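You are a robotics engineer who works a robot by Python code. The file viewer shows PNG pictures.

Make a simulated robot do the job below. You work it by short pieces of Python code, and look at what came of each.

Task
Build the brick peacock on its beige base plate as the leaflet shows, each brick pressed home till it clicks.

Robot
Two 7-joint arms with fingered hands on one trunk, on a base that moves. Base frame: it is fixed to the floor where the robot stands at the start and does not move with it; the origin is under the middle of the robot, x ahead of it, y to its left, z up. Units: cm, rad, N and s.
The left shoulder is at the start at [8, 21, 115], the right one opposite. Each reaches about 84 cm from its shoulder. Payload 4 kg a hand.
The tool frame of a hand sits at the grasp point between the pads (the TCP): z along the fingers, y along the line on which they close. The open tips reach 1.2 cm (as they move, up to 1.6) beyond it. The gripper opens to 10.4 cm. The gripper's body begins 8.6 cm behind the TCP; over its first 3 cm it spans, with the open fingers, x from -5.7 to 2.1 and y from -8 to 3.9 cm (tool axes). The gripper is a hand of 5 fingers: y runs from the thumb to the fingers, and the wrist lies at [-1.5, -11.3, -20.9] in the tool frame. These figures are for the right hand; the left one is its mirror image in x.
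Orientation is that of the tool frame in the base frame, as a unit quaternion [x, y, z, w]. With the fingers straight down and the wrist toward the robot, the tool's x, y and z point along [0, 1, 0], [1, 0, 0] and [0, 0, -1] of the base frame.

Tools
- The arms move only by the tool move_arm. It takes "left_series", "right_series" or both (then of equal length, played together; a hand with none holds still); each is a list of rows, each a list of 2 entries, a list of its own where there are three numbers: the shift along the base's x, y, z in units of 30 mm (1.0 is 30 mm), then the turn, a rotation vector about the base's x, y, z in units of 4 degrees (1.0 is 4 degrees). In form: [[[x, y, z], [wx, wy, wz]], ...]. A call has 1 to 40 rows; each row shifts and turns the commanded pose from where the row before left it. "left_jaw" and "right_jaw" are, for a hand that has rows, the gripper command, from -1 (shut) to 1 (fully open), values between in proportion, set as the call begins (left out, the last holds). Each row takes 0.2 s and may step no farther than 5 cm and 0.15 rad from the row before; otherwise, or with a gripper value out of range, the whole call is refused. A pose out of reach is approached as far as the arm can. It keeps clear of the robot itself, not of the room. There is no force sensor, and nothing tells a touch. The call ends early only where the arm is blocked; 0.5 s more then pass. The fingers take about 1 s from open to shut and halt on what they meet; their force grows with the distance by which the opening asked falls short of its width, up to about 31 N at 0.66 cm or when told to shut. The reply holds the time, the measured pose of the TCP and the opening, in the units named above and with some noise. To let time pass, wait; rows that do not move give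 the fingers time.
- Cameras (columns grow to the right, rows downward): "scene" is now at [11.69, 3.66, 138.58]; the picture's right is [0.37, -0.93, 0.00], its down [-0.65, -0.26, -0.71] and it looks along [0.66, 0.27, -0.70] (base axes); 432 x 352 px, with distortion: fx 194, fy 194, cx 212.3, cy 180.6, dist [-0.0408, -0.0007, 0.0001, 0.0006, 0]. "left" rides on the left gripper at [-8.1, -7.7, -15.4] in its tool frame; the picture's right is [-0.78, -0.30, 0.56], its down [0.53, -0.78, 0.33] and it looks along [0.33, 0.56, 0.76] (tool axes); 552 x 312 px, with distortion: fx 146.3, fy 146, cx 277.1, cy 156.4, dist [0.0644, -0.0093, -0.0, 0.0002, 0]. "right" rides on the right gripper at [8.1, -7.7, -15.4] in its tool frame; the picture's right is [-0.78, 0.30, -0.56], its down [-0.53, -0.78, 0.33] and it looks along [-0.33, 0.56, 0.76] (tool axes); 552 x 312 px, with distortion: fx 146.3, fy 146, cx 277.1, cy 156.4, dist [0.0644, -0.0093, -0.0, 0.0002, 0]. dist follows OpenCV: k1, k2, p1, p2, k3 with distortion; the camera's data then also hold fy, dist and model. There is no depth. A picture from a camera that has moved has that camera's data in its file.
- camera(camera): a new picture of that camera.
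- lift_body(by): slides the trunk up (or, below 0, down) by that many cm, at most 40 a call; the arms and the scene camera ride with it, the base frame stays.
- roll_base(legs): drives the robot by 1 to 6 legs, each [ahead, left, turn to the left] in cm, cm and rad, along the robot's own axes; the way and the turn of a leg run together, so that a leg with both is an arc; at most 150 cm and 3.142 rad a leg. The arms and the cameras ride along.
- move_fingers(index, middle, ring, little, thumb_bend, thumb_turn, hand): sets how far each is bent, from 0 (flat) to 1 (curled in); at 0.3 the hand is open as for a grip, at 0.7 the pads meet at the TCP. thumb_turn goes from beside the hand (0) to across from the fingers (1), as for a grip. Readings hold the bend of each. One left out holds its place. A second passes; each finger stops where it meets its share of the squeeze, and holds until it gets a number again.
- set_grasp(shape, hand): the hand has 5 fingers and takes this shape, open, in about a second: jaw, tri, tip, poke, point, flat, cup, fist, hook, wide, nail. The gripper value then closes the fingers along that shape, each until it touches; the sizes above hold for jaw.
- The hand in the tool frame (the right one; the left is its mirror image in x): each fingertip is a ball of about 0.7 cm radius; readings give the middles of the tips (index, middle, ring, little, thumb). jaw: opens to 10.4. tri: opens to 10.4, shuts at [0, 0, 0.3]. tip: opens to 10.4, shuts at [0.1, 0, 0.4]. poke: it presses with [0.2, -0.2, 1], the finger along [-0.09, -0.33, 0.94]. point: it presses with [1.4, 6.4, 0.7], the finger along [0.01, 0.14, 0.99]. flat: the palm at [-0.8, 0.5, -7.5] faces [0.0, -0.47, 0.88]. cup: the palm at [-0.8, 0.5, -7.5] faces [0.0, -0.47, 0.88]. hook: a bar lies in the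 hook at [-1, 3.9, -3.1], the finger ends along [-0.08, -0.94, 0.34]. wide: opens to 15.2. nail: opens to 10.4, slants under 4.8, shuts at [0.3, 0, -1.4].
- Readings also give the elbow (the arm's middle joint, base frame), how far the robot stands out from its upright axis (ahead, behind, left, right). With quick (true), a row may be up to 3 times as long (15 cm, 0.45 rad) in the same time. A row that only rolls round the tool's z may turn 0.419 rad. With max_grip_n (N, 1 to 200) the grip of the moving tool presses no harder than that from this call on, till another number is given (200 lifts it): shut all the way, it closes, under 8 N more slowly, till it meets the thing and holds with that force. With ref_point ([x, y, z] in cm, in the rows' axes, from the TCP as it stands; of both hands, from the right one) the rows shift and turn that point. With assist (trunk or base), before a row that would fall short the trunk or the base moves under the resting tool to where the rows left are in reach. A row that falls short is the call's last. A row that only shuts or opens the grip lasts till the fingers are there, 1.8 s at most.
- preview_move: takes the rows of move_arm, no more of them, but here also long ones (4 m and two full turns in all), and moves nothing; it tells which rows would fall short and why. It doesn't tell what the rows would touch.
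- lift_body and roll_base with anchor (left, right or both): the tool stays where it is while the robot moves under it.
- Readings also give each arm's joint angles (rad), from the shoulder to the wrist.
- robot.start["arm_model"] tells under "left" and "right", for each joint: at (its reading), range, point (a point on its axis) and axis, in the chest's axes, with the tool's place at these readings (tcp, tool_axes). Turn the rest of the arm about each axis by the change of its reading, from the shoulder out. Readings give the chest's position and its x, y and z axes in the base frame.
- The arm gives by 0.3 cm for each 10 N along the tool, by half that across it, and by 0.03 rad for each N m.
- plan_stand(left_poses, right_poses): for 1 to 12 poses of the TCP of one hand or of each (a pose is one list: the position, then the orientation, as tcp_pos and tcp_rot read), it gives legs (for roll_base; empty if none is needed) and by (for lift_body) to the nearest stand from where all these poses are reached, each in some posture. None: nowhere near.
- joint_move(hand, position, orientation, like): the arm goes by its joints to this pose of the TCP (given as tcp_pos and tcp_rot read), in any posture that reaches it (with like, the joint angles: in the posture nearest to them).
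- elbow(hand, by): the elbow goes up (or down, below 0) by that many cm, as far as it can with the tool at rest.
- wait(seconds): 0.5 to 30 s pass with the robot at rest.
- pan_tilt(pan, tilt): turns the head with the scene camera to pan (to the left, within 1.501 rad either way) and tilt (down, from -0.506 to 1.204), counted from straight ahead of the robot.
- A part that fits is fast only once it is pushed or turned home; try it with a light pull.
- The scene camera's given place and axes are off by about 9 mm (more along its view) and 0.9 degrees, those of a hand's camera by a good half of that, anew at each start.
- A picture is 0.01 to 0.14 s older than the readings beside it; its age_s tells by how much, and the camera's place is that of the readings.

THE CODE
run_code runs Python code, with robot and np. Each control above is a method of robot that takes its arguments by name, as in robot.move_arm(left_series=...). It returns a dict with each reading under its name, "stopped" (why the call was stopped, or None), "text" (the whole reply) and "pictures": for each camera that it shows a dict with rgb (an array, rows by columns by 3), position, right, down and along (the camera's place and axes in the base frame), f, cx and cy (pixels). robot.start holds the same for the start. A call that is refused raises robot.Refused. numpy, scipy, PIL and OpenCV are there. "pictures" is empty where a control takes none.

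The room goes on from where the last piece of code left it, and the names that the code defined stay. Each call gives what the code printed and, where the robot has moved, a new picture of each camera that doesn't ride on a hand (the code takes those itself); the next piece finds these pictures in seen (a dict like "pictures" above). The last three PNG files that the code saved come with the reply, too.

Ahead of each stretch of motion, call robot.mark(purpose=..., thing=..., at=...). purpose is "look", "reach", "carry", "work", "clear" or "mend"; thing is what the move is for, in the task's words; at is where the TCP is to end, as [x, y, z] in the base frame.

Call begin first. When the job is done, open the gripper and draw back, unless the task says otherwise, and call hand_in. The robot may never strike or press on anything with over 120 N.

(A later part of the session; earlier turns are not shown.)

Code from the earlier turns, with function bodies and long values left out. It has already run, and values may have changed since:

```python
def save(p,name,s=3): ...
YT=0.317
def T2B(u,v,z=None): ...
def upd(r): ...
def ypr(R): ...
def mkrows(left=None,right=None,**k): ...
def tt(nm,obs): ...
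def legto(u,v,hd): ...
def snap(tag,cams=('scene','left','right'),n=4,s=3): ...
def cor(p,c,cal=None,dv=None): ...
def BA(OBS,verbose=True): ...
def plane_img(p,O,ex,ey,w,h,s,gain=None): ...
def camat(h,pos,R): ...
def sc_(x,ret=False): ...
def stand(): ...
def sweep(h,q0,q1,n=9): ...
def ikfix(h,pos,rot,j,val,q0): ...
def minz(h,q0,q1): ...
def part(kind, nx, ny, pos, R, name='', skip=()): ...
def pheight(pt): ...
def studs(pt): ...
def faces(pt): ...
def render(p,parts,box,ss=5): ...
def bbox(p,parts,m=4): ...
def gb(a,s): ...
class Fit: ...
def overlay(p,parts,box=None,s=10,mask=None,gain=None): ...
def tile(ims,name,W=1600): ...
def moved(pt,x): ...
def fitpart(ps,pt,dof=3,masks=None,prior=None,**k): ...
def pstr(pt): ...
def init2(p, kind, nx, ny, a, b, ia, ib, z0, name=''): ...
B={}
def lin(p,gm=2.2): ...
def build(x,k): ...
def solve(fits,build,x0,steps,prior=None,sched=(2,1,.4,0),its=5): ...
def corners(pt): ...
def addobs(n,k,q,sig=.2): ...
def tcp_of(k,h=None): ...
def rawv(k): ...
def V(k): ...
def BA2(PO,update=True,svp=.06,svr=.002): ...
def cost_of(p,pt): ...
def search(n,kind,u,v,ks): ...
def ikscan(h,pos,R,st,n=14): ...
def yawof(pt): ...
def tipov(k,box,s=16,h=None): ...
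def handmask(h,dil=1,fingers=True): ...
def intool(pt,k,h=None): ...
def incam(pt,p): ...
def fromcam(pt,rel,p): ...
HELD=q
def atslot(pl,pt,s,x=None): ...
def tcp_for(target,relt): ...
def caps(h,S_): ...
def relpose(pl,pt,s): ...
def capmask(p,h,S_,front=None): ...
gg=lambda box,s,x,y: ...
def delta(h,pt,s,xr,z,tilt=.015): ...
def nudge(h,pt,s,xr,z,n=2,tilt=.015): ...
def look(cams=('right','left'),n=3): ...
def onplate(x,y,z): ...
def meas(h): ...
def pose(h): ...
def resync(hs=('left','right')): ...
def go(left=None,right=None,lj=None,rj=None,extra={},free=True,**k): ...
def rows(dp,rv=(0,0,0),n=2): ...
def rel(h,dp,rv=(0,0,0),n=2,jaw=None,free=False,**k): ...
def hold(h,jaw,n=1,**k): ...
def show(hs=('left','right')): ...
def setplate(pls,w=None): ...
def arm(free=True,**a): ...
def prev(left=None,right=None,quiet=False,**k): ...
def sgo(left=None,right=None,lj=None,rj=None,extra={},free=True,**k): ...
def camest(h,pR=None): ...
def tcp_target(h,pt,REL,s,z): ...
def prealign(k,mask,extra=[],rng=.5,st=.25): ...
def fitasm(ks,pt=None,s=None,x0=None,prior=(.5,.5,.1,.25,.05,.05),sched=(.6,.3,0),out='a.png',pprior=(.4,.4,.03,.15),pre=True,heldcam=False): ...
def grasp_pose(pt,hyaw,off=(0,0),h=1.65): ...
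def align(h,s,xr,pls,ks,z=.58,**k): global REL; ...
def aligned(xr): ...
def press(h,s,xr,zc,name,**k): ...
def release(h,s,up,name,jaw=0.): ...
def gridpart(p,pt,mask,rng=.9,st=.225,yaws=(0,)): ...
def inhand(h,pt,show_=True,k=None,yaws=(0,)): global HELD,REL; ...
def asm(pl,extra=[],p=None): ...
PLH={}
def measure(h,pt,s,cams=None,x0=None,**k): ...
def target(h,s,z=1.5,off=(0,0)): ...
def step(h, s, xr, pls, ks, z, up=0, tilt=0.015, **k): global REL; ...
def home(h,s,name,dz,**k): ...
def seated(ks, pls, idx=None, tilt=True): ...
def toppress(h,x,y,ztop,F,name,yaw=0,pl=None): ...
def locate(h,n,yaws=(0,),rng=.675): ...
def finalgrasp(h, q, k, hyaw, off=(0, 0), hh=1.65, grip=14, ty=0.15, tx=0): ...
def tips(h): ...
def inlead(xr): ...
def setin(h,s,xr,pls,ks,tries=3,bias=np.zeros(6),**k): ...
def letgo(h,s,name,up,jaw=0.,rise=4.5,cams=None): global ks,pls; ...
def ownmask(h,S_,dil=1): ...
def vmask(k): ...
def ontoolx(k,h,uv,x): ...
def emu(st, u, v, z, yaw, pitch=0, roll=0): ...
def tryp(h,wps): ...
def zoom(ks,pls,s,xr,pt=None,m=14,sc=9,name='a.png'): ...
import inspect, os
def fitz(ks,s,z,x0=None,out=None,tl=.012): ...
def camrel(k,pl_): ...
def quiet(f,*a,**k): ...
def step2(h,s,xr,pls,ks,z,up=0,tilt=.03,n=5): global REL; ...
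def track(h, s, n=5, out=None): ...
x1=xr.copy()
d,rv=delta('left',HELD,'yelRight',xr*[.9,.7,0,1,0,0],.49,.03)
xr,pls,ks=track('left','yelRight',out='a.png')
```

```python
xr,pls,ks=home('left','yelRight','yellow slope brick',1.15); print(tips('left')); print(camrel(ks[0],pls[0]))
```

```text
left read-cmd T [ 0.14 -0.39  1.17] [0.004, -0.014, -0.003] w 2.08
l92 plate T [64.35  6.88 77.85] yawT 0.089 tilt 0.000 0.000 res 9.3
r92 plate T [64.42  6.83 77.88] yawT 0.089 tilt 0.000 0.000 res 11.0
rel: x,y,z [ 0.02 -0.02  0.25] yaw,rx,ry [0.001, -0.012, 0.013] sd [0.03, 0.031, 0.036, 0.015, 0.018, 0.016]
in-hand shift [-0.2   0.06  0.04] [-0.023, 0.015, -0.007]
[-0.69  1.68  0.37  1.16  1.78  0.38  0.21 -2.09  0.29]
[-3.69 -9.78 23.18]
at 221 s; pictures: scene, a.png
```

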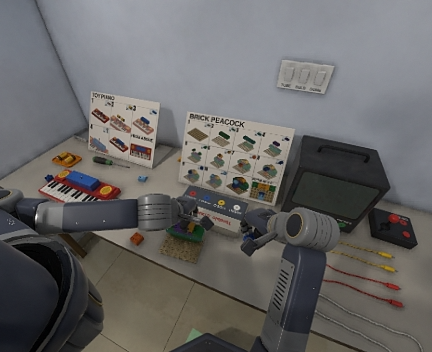

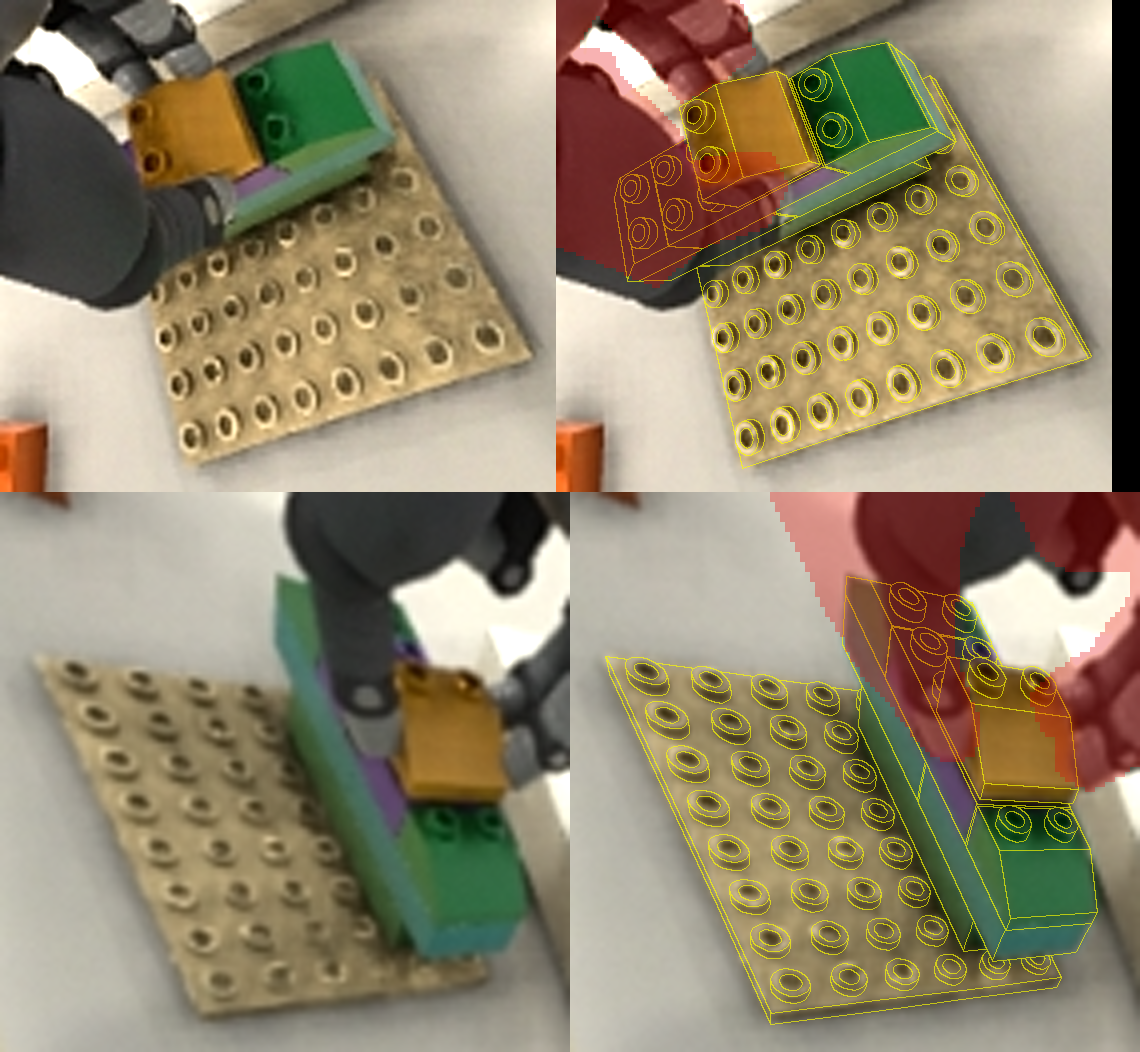

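```python
robot.mark(purpose='mend',thing='yellow slope brick',at=list(pose('left')[0]+[0,0,1.15]))
rel('left',[0,0,1.15],n=3); hold('left',-1,n=2,max_grip_n=14)
ks=look(('left','right'),n=6); _,pls=quiet(fitasm,ks,HELD,'yelRight',np.array([0,0,0,.4,0,0])); setplate(pls)
xr,pls=fitz(ks,'yelRight',.43,out='a.png'); print(camrel(ks[0],pls[0]),tips('left'),_)
```

```text
left read-cmd T [ 0.04 -0.17  0.17] [0.001, -0.001, 0.001] w 2.08
   left read-cmd T [ 0.01 -0.24  0.2 ] [0.003, -0.002, 0.006] w 2.1
l93 plate T [64.33  6.88 77.91] yawT 0.088 tilt 0.000 0.000 res 9.1
r93 plate T [64.48  6.72 77.92] yawT 0.090 tilt 0.000 0.000 res 11.4
rel: x,y,z [-0.08 -0.11  0.43] yaw,rx,ry [-0.004, -0.001, 0.008] sd [0.021, 0.018, 0.002, 0.01, 0.01, 0.009]
[-3.46 -9.67 23.39] [-0.96  1.71  0.34  0.97  1.73  0.4   0.09 -2.34  0.33] [-0.01 -0.05 -0.02  0.32 -0.02  0.  ]
at 223 s; pictures: scene, a.png
```

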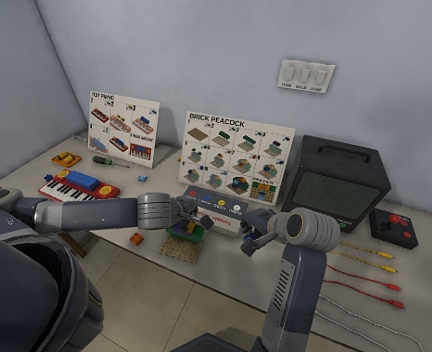

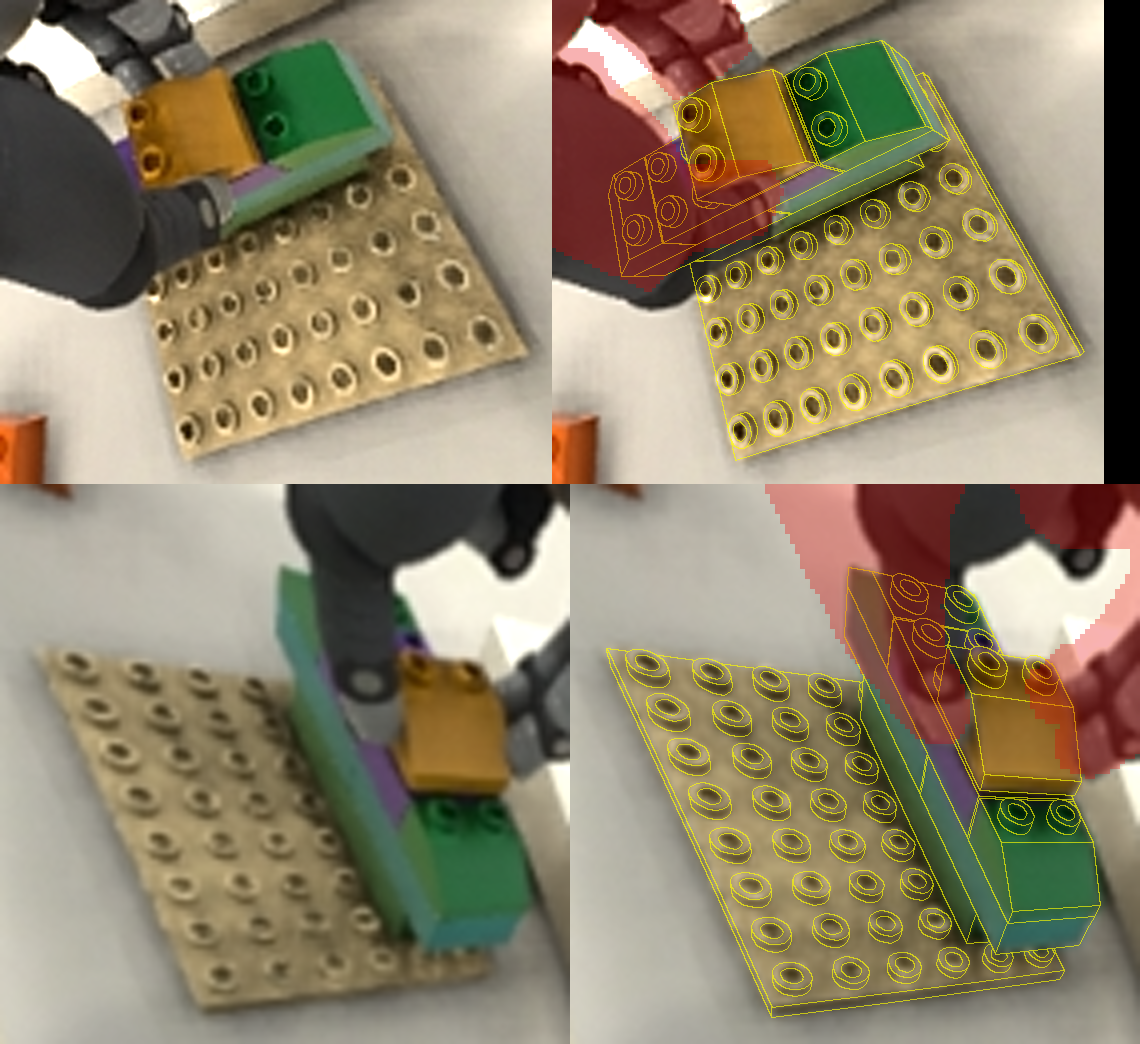

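```python
robot.mark(purpose='carry',thing='yellow slope brick',at=list(pose('left')[0]))
REL=incam(atslot(pls[0],HELD,'yelRight',xr),V(ks[0]))
d=B['plate']['R'].apply([.06,.10,0])
arm(False,left_series=rows([0,0,.42],n=2)+rows(d,n=1)+rows([0,0,-.1],n=1))
xr,pls,ks=track('left','yelRight')
```

```text
left read-cmd T [ 0.07 -0.01  0.08] [0.003, -0.002, 0.006] w 2.26
['l94', 'r94'] plate T [64.31  6.96 77.83] yawT 0.088 tilt 0.000 0.000 cam [-3.37 -9.49 23.67] 
 free  [0.053, 0.127, 0.539, -0.019, -0.011, -0.012] 
 rigid [-0.003, 0.06, 0.711, -0.003, -0.002, 0.01] 
 fixz  [-0.038, 0.026, 0.71, -0.006, -0.001, -0.004] 
 tips [-0.96  1.71  0.34  0.97  1.73  0.4  -0.03 -2.39  0.33]
at 224 s; pictures: scene
```

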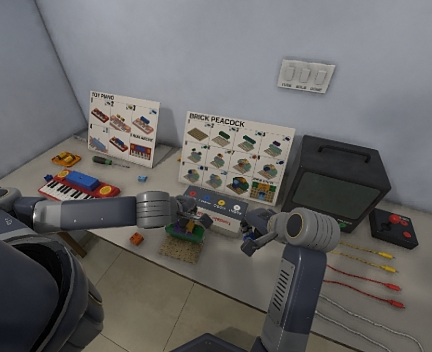

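```python
arm(False,left_series=rows(B['plate']['R'].apply([.01,-.01,-.52]),n=3))
xr,pls,ks=track('left','yelRight')
for z in (.43,.33): fitz(ks,'yelRight',z)
```

```text
left read-cmd T [0.11 0.02 0.25] [0.003, 0.001, 0.001] w 2.25
['l95', 'r95'] plate T [64.32  7.01 77.77] yawT 0.090 tilt 0.000 0.000 cam [-3.38 -9.53 23.34] 
 free  [0.036, 0.06, 0.248, 0.01, 0.002, 0.012] 
 rigid [0.019, -0.013, 0.372, -0.007, -0.002, 0.009] 
 fixz  [-0.001, -0.021, 0.372, 0.004, -0.003, 0.002] 
 tips [-0.96  1.71  0.34  0.97  1.73  0.4  -0.03 -2.39  0.33]
l95 plate T [64.32  7.01 77.77] yawT 0.090 tilt 0.000 0.000 res 9.1
r95 plate T [64.44  6.71 77.97] yawT 0.090 tilt 0.000 0.000 res 11.7
rel: x,y,z [-0.03 -0.05  0.43] yaw,rx,ry [-0.002, 0.003, -0.003] sd [0.018, 0.017, 0.002, 0.011, 0.009, 0.01]
l95 plate T [64.32  7.01 77.77] yawT 0.090 tilt 0.000 0.000 res 9.1
r95 plate T [64.44  6.69 77.99] yawT 0.091 tilt 0.000 0.000 res 11.8
rel: x,y,z [ 0.01 -0.    0.33] yaw,rx,ry [0.004, -0.004, 0.001] sd [0.02, 0.018, 0.002, 0.01, 0.009, 0.009]
at 224 s; pictures: scene
```

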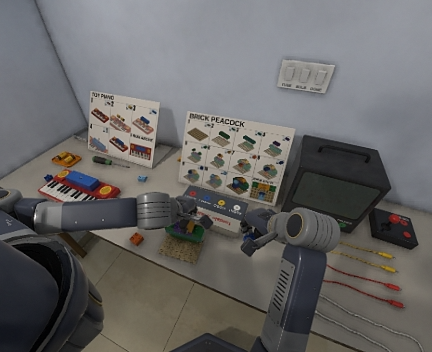

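```python
xr,pls,ks=home('left','yelRight','yellow slope brick',1.1); print(tips('left')); print(camrel(ks[0],pls[0]))
```

```text
left read-cmd T [ 0.12 -0.13  0.85] [0.006, -0.01, 0.006] w 1.94
l96 plate T [64.31  6.9  77.74] yawT 0.083 tilt 0.000 0.000 res 9.1
r96 plate T [64.45  6.63 77.9 ] yawT 0.085 tilt 0.000 0.000 res 11.3
rel: x,y,z [ 0.05  0.05 -0.12] yaw,rx,ry [-0.01, -0.016, 0.008] sd [0.028, 0.027, 0.036, 0.012, 0.015, 0.015]
in-hand shift [ 0.07 -0.06  0.  ] [0.007, 0.021, 0.004]
[-1.01  1.75  0.44  0.43  1.68  0.47 -0.01 -2.26  0.29]
[-3.4  -9.51 22.8 ]
at 226 s; pictures: scene, a.png
```

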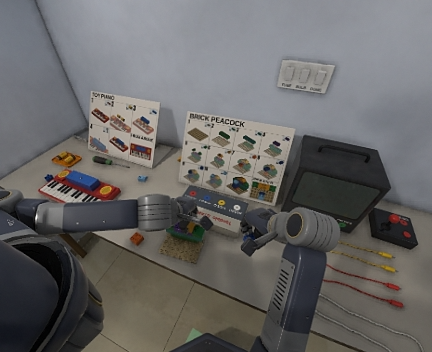

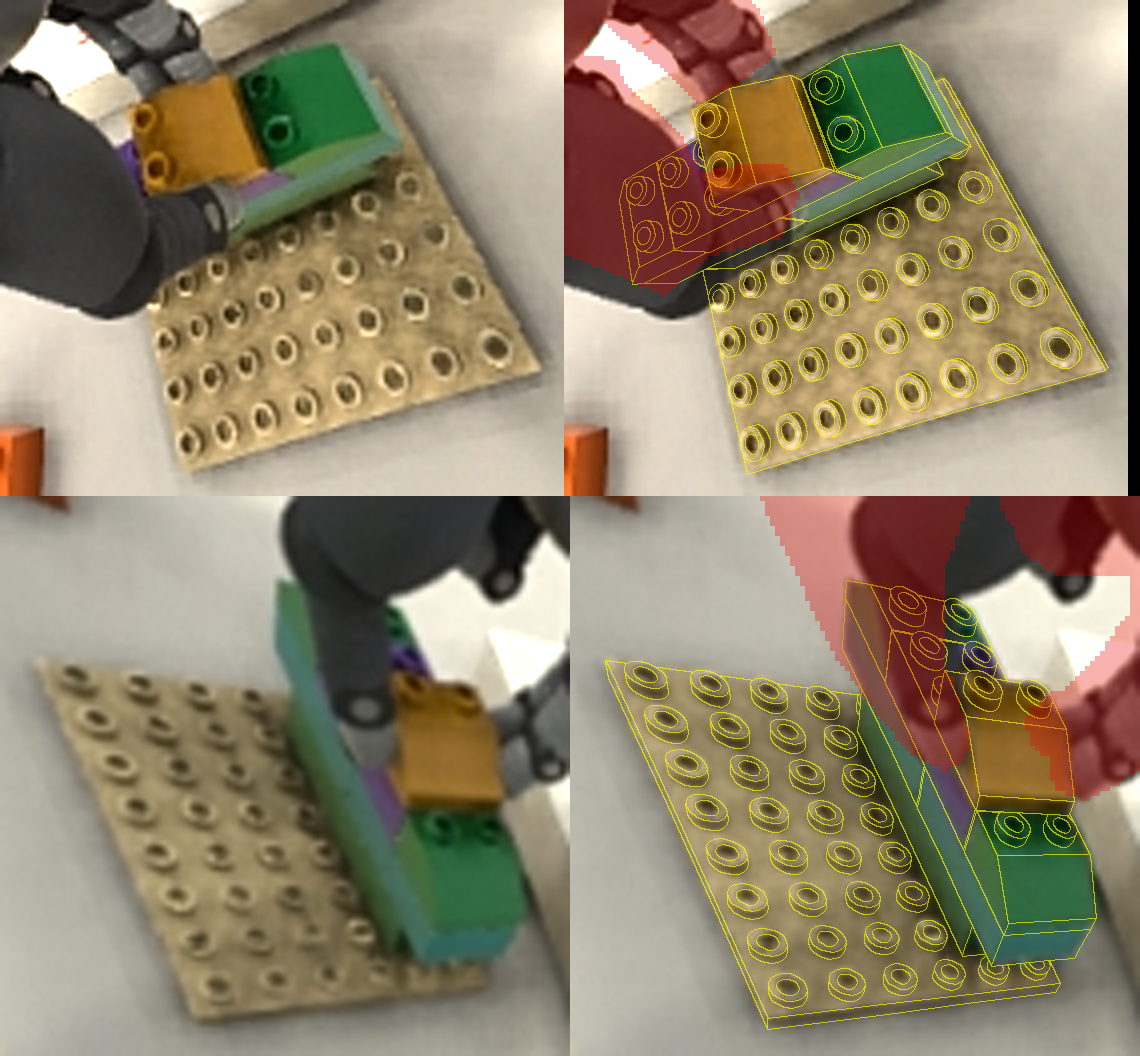

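```python
x=letgo('left','yelRight','yellow slope brick',.55,jaw=0.)
show(); print(pstr(B['plate'])); print(PLH)
```

```text
left read-cmd T [ 0.14 -0.14  0.35] [0.005, -0.002, 0.007] w 1.94
   left read-cmd T [ 0.02  0.01 -0.01] [0.003, 0.001, 0.001] w 5.17
   left read-cmd T [-0.11 -0.13 -0.05] [0.003, -0.002, -0.001] w 5.18
l97 plate T [64.25  6.92 77.77] yawT 0.079 tilt 0.000 0.000 res 9.3
r97 plate T [64.35  6.6  77.97] yawT 0.080 tilt 0.000 0.000 res 11.3
res [9.1, 11.2]
   yelRight [-0.059, -0.013, 0.01] sd [0.021, 0.009, 0.008]
left T [67.81  5.74 89.7 ] yprT [0.109, 0.003, 0.002] w 5.18 q [ 1.22  1.41 -1.73  2.27  0.73 -1.32  1.25] elbT [ 43.24  32.93 110.71]
right T [ 68.88 -14.04  88.45] yprT [0.753, 0.001, 0.004] w 2.6 q [-1.24  0.59  0.92  1.94 -0.17 -1.71 -0.56] elbT [ 38.75 -22.46  89.62]
t 228.8 baseT [ 26.87 -16.72] 0.324 chest z 115.14
plate T [64.3   6.76 77.89] yawT 0.079 tilt 0.000 0.000
{'right': array([ 0.1 , -0.14,  0.08]), 'left': array([-0.1 ,  0.14, -0.12])}
at 229 s; pictures: scene, a.png
```

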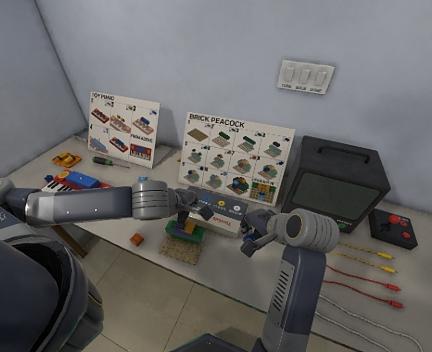

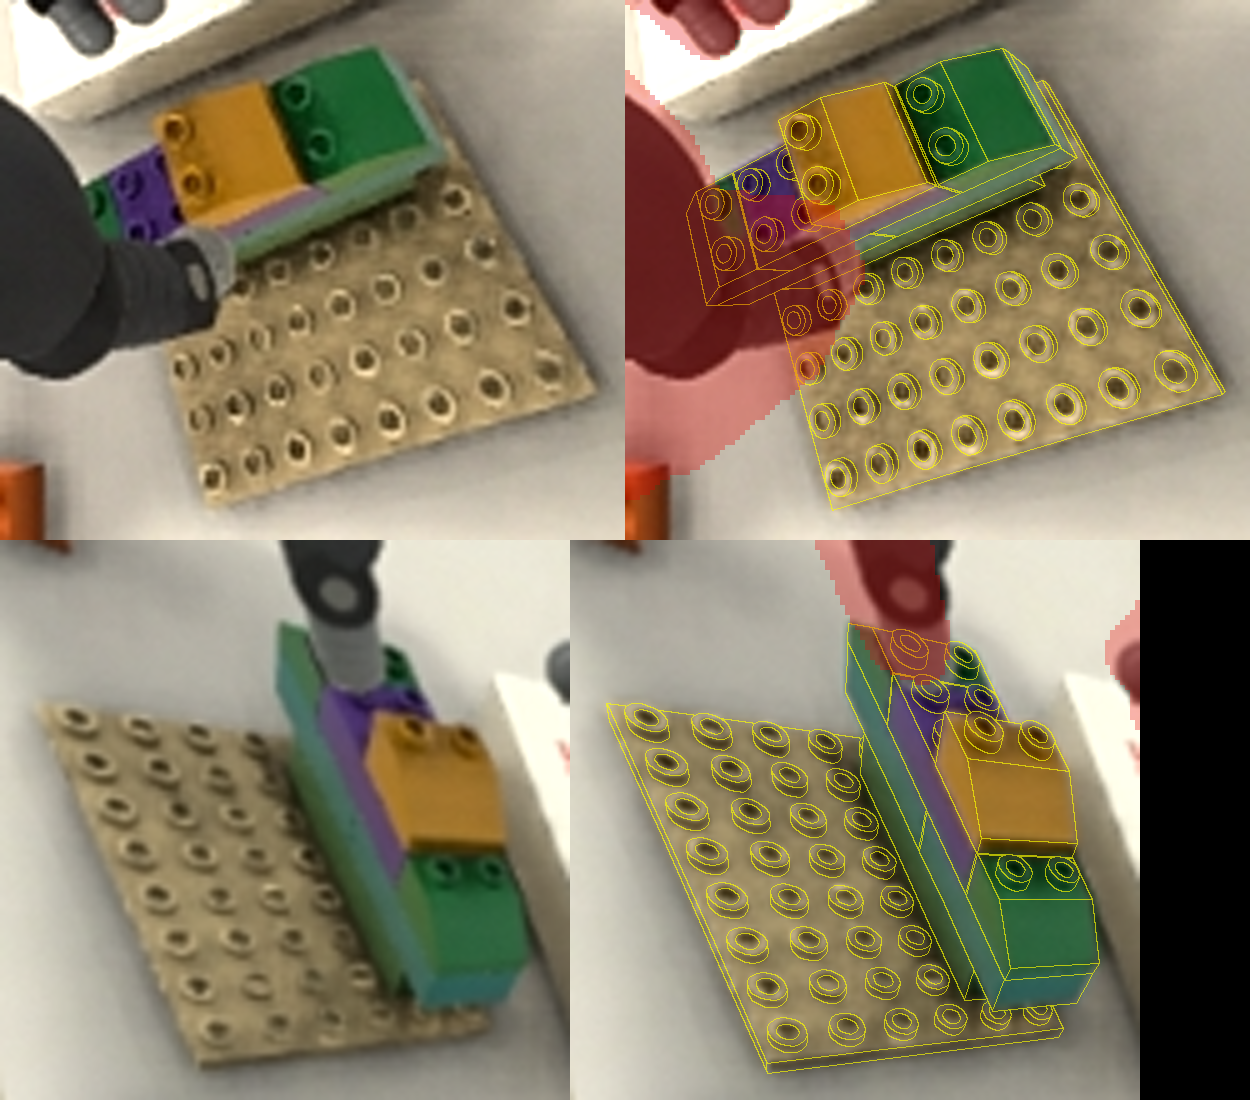

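```python
for st in [(29,-5,0,0),(31,7,0,0),(30,5,0,0),(29,7,0,0),(28,7,0,0)]:
    print(st,'R post',tryp('right',[emu(st,68.9,-14,88.4,.75)]))
    print('   L yel2',tryp('left',[emu(st,85,29,90,0),emu(st,105,29,84,-.3),emu(st,105,29,79.3,-.3)]))
    print('   L yelLeft',tryp('left',[emu(st,80,20,90,0),emu(st,67.5,8.7,88,.08),emu(st,67.5,8.7,85,.08)]))
    print('   L orange pick',[ (y,tryp('left',[emu(st,64,18,88,y/2),emu(st,60,22,83,y),emu(st,60,22,79.6,y)])[:60]) for y in (-.19,1.38,-1.76)])
    print('   L orange put',tryp('left',[emu(st,64,18,88,.7),emu(st,62.7,6.7,85,1.65),emu(st,62.7,6.7,79.5,1.65)]))
ks=look(('scene','left','right'))
for k in ks: save(V(k),k[0]+'.png',2)
```

```text
(29, -5, 0, 0) R post ok
   L yel2 rt: row 2, 3 (row 2: joint 4 at its end (1 is at the shoulder); short by 0.7 cm and 0.017 rad; the last pose is in reach with the trunk moved by -15.0 cm; with assist
   L yelLeft ok
   L orange pick [(-0.19, 'ok'), (1.38, 'ok'), (-1.76, 'ok')]
   L orange put rt: row 2, 3 (row 2: joint 6, 7 at its end (1 is at the shoulder); short by 3.9 cm and 0.314 rad; the last pose is in reach with the trunk moved by 5.0 cm; with assis
(31, 7, 0, 0) R post ok
   L yel2 ok
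   L yelLeft ok
   L orange pick [(-0.19, 'ok'), (1.38, 'rt: row 2, 3 (row 2: joint 6, 7 at its end (1 is at the shou'), (-1.76, 'ok')]
   L orange put rt: row 2, 3 (row 2: the arm would meet the other arm; short by 8.5 cm and 0.681 rad; the last pose is in reach with the trunk moved by 15.0 cm; with assist the robot
(30, 5, 0, 0) R post ok
   L yel2 ok
   L yelLeft ok
   L orange pick [(-0.19, 'ok'), (1.38, 'rt: row 2, 3 (row 2: joint 6, 7 at its end (1 is at the shou'), (-1.76, 'ok')]
   L orange put rt: row 2, 3 (row 2: the arm would meet the other arm; short by 7.6 cm and 0.611 rad; the last pose is in reach with the trunk moved by 15.0 cm; with assist the robot
(29, 7, 0, 0) R post ok
   L yel2 ok
   L yelLeft ok
   L orange pick [(-0.19, 'ok'), (1.38, 'rt: row 3 (row 3: joint 1, 6 at its end (1 is at the shoulde'), (-1.76, 'ok')]
   L orange put rt: row 2, 3 (row 2: the arm would meet the other arm; short by 8.8 cm and 0.716 rad; the last pose is in reach with the trunk moved by 15.0 cm; with assist the robot
(28, 7, 0, 0) R post ok
   L yel2 rt: row 3 (row 3: joint 4 at its end (1 is at the shoulder); short by 1.2 cm and 0.0 rad; the last pose is in reach with the trunk moved by -5.0 cm; with assist the r
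   L yelLeft ok
   L orange pick [(-0.19, 'ok'), (1.38, 'rt: row 3 (row 3: joint 1, 6 at its end (1 is at the shoulde'), (-1.76, 'ok')]
   L orange put rt: row 2, 3 (row 2: the arm would meet the other arm; short by 9.0 cm and 0.733 rad; the last pose is in reach with the trunk moved by 15.0 cm; with assist the robot
at 229 s; pictures: scene, s.png, l.png, r.png
```

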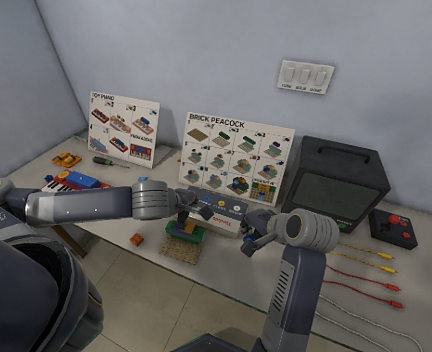

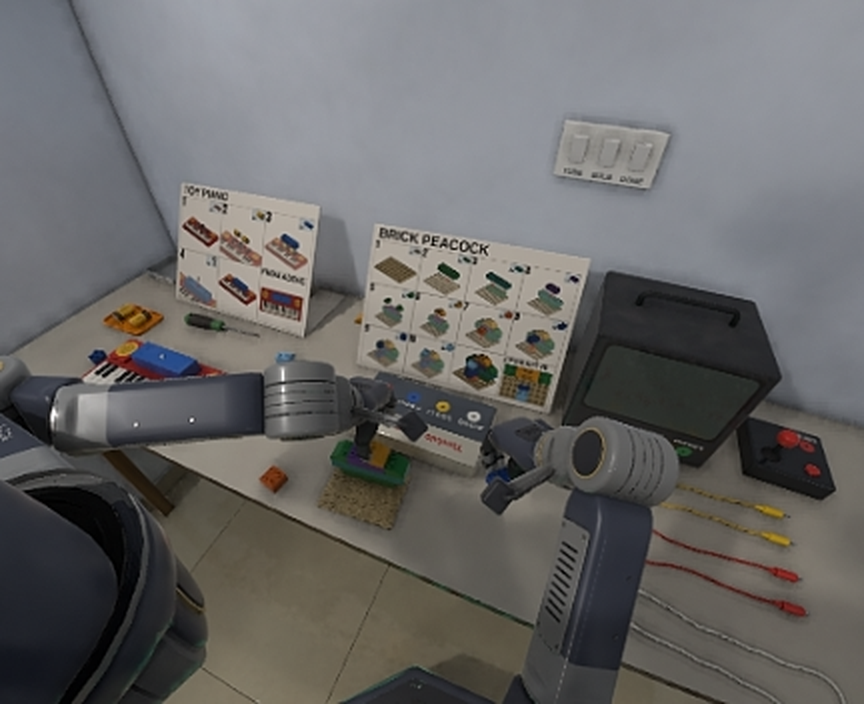

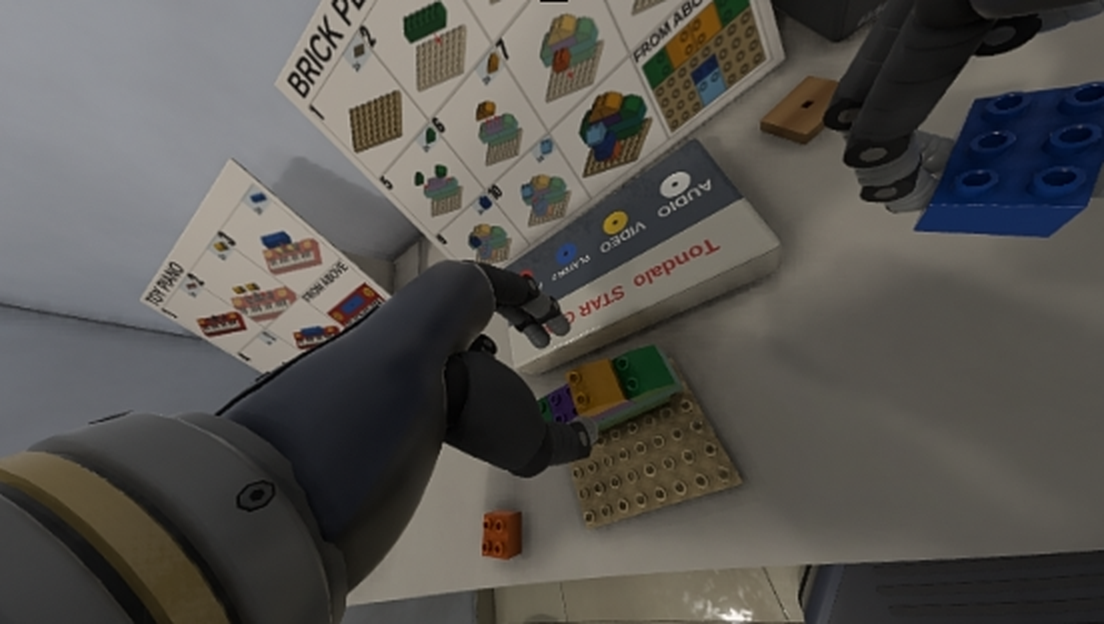

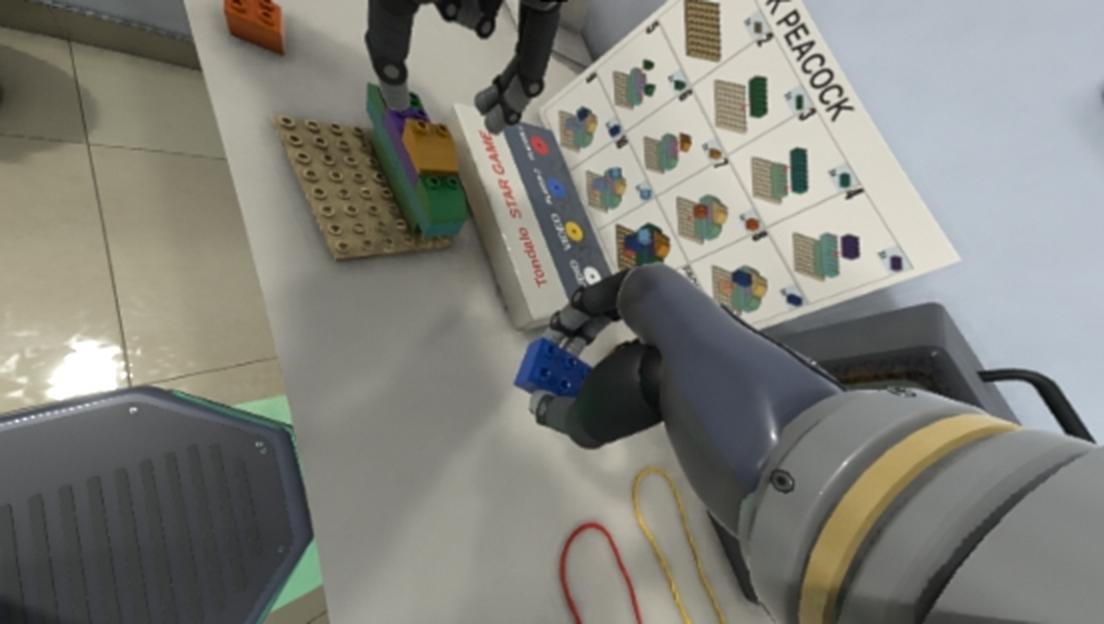

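```python
lg=legto(31,7,YT); print(lg)
robot.mark(purpose='reach',thing='second yellow slope brick',at=list(T2B(72,29.4,89.7)))
r=upd(robot.roll_base(legs=[lg],anchor='right')); print(r['stopped'], r['text'][:300])
resync(); show()
ks=look(('scene','left','right'))
for k in ks: save(V(k),k[0]+'.png',2)
```

```text
[4.215619419249632, 23.703446254774896, -0.007000000000000006]
None time: 232.4
left_tcp_pos: [60.66, 40.68, 89.75]
left_tcp_rot: [0.544, 0.839, 0.002, -0.002]
left_gripper_width: 5.18
left_shape: tri
left_bend: [0.5, 0.5, 0.95, 0.97, 0.49, 1.0]
left_fingertips: [[-0.9, 3.27, 0.37], [0.82, 3.32, 0.4], [2.5, -0.7, -5.44], [3.68, -0.88, -6.21], [-0.05, -3.33, 0.29]]
l
left T [70.32 19.74 89.75] yprT [0.103, 0.001, 0.006] w 5.18 q [ 1.22  1.41 -1.72  2.27  0.74 -1.32  1.25] elbT [ 45.69  47.03 110.6 ]
right T [ 68.74 -13.84  88.53] yprT [0.746, 0.0, 0.006] w 2.61 q [-0.98  0.47  1.1   2.17  0.09 -1.97 -0.86] elbT [ 43.27 -11.87  87.77]
t 232.4 baseT [29.23 -2.66] 0.315 chest z 115.03
at 232 s; pictures: scene, s.png, l.png, r.png
```

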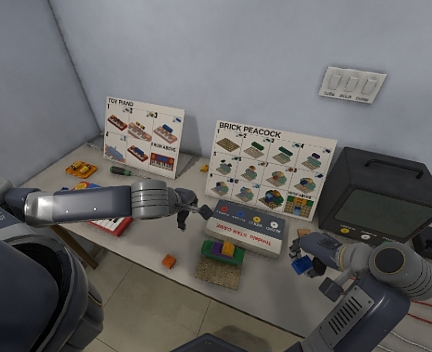

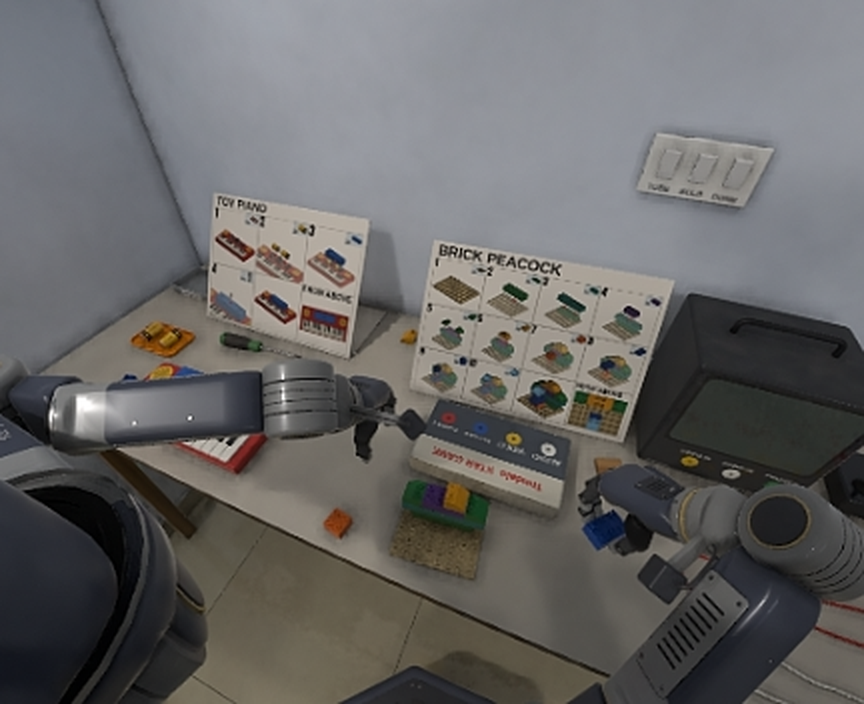

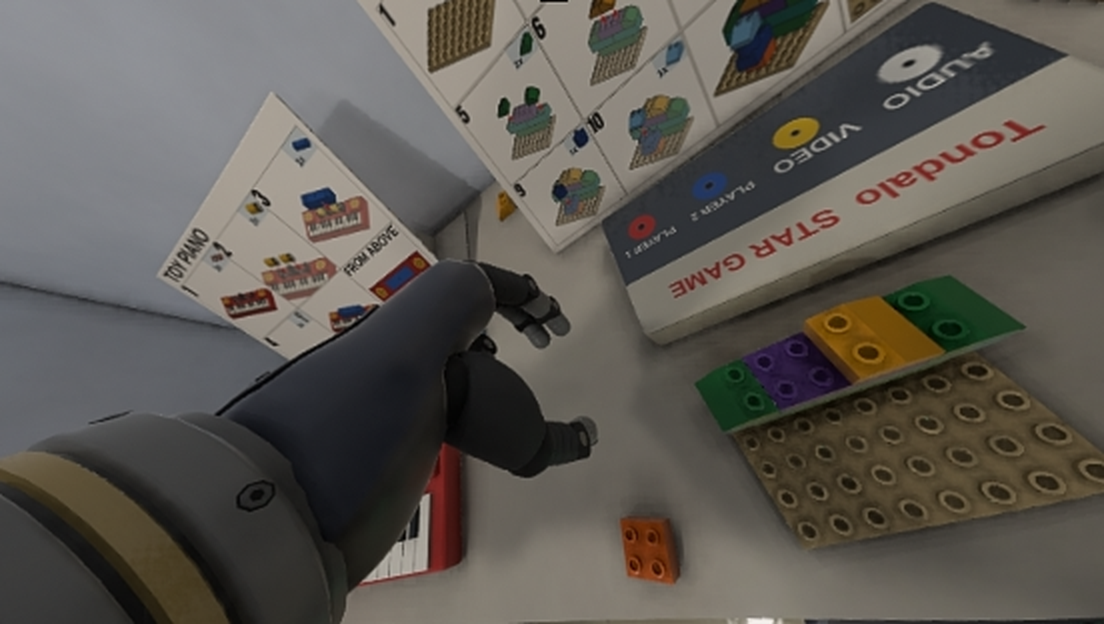

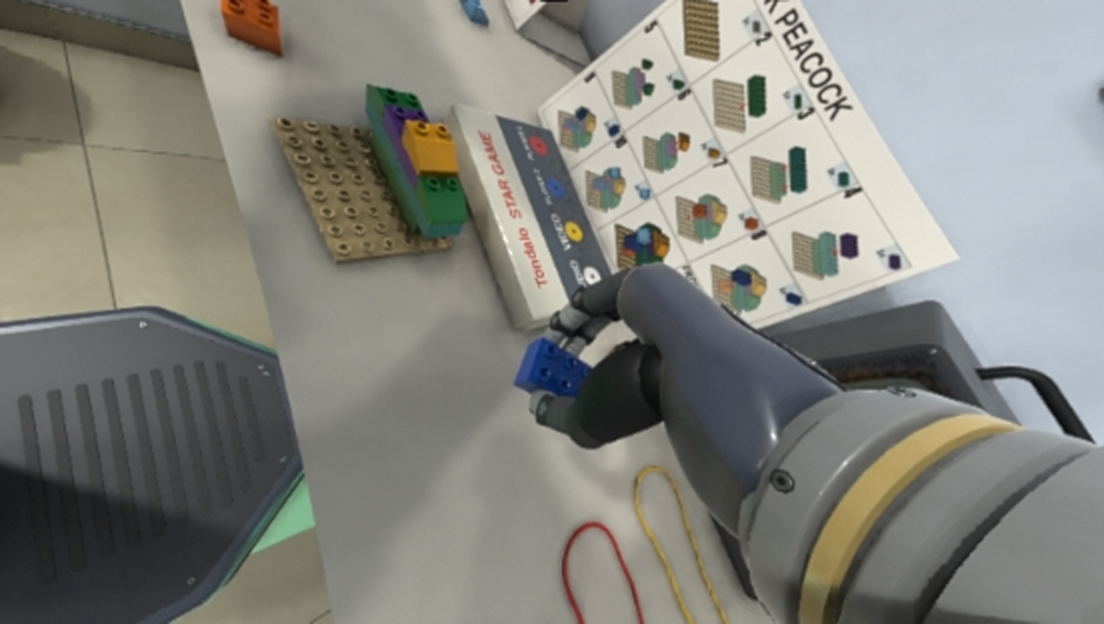

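```python
print(r['text'][r['text'].find('head pan'):][:600])
lg=legto(31,7,YT); print(lg)
r=upd(robot.roll_base(legs=[lg])); print(r['stopped'])
resync(); show()
ks=look(('scene','left','right'))
for k in ks: save(V(k),k[0]+'.png',2)
```

```text
head pan, tilt: [0.382, 0.773]
cut short: leg 1
[1.764235103740706, 9.664739071168711, 0.0020000000000000018]
None
left T [72.03 29.48 89.62] yprT [0.111, 0.002, 0.004] w 5.18 q [ 1.23  1.41 -1.72  2.27  0.74 -1.32  1.24] elbT [ 47.4   56.33 110.25]
right T [70.59 -4.12 88.41] yprT [0.748, 0.001, 0.004] w 2.57 q [-0.98  0.47  1.1   2.17  0.09 -1.97 -0.86] elbT [44.9  -2.52 87.87]
t 234.0 baseT [31.19  7.07] 0.323 chest z 115.03
at 234 s; pictures: scene, s.png, l.png, r.png
```

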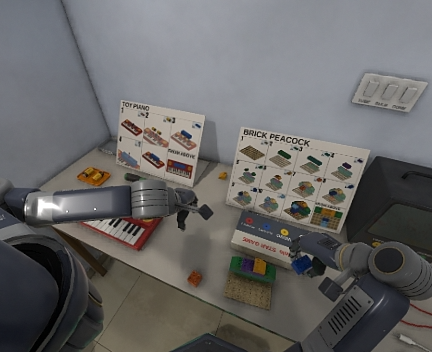

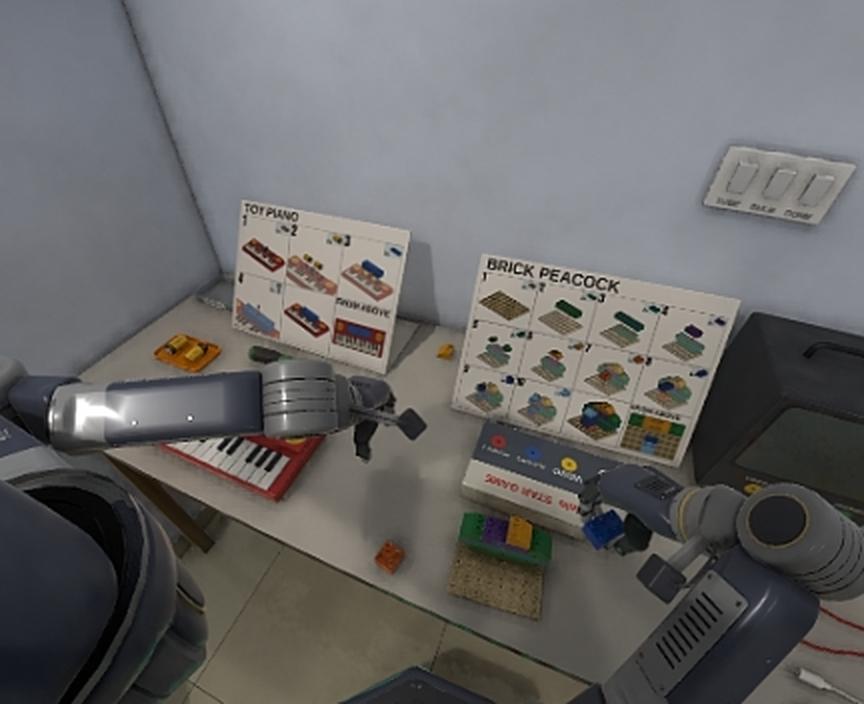

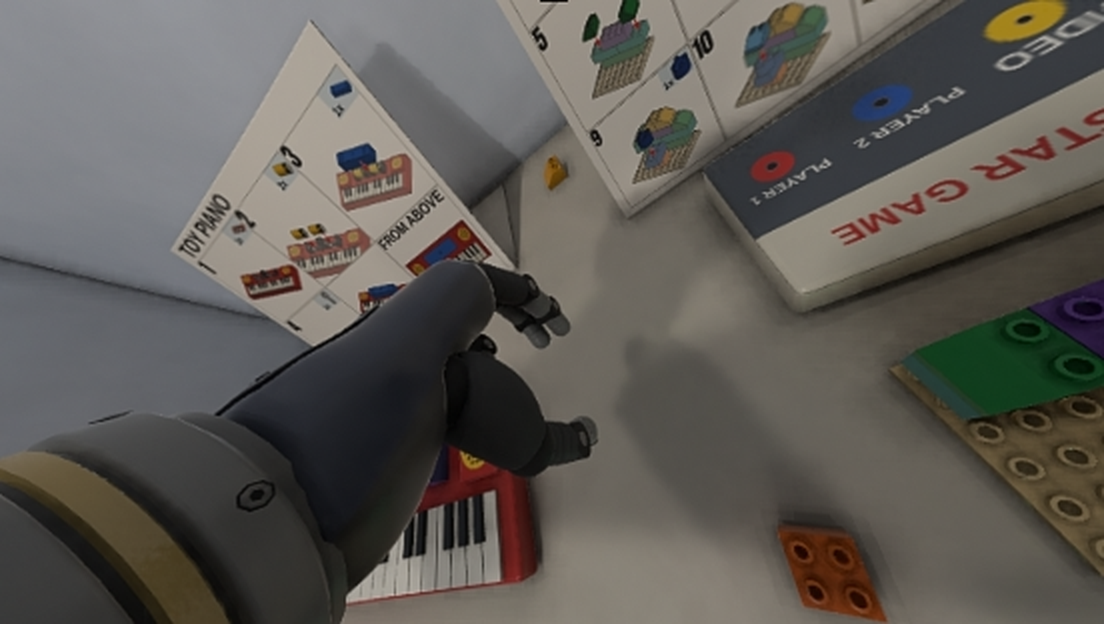

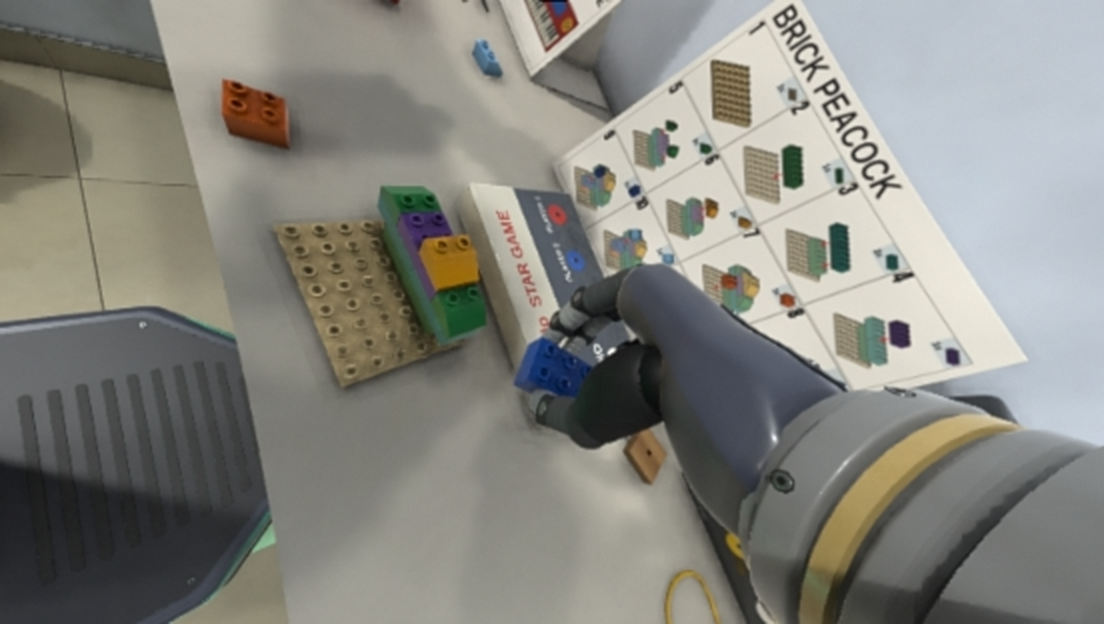

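```python
KS=ks; print(KS)
_,pls=fitasm(KS[2:],out=None)
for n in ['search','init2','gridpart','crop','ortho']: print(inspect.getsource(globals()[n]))
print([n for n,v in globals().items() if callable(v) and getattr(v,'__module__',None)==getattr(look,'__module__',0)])
```

```text
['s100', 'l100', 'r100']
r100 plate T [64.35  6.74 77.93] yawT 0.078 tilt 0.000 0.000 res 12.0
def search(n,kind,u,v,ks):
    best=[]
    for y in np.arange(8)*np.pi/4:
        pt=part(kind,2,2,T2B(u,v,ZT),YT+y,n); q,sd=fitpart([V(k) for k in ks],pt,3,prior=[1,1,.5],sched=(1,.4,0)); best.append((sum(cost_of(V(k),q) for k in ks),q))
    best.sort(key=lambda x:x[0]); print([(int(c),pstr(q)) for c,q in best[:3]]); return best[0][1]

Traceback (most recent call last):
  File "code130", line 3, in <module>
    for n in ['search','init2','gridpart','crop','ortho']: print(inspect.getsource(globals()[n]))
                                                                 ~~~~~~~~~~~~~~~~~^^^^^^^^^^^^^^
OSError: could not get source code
at 234 s; pictures: none, as the robot has not moved
```

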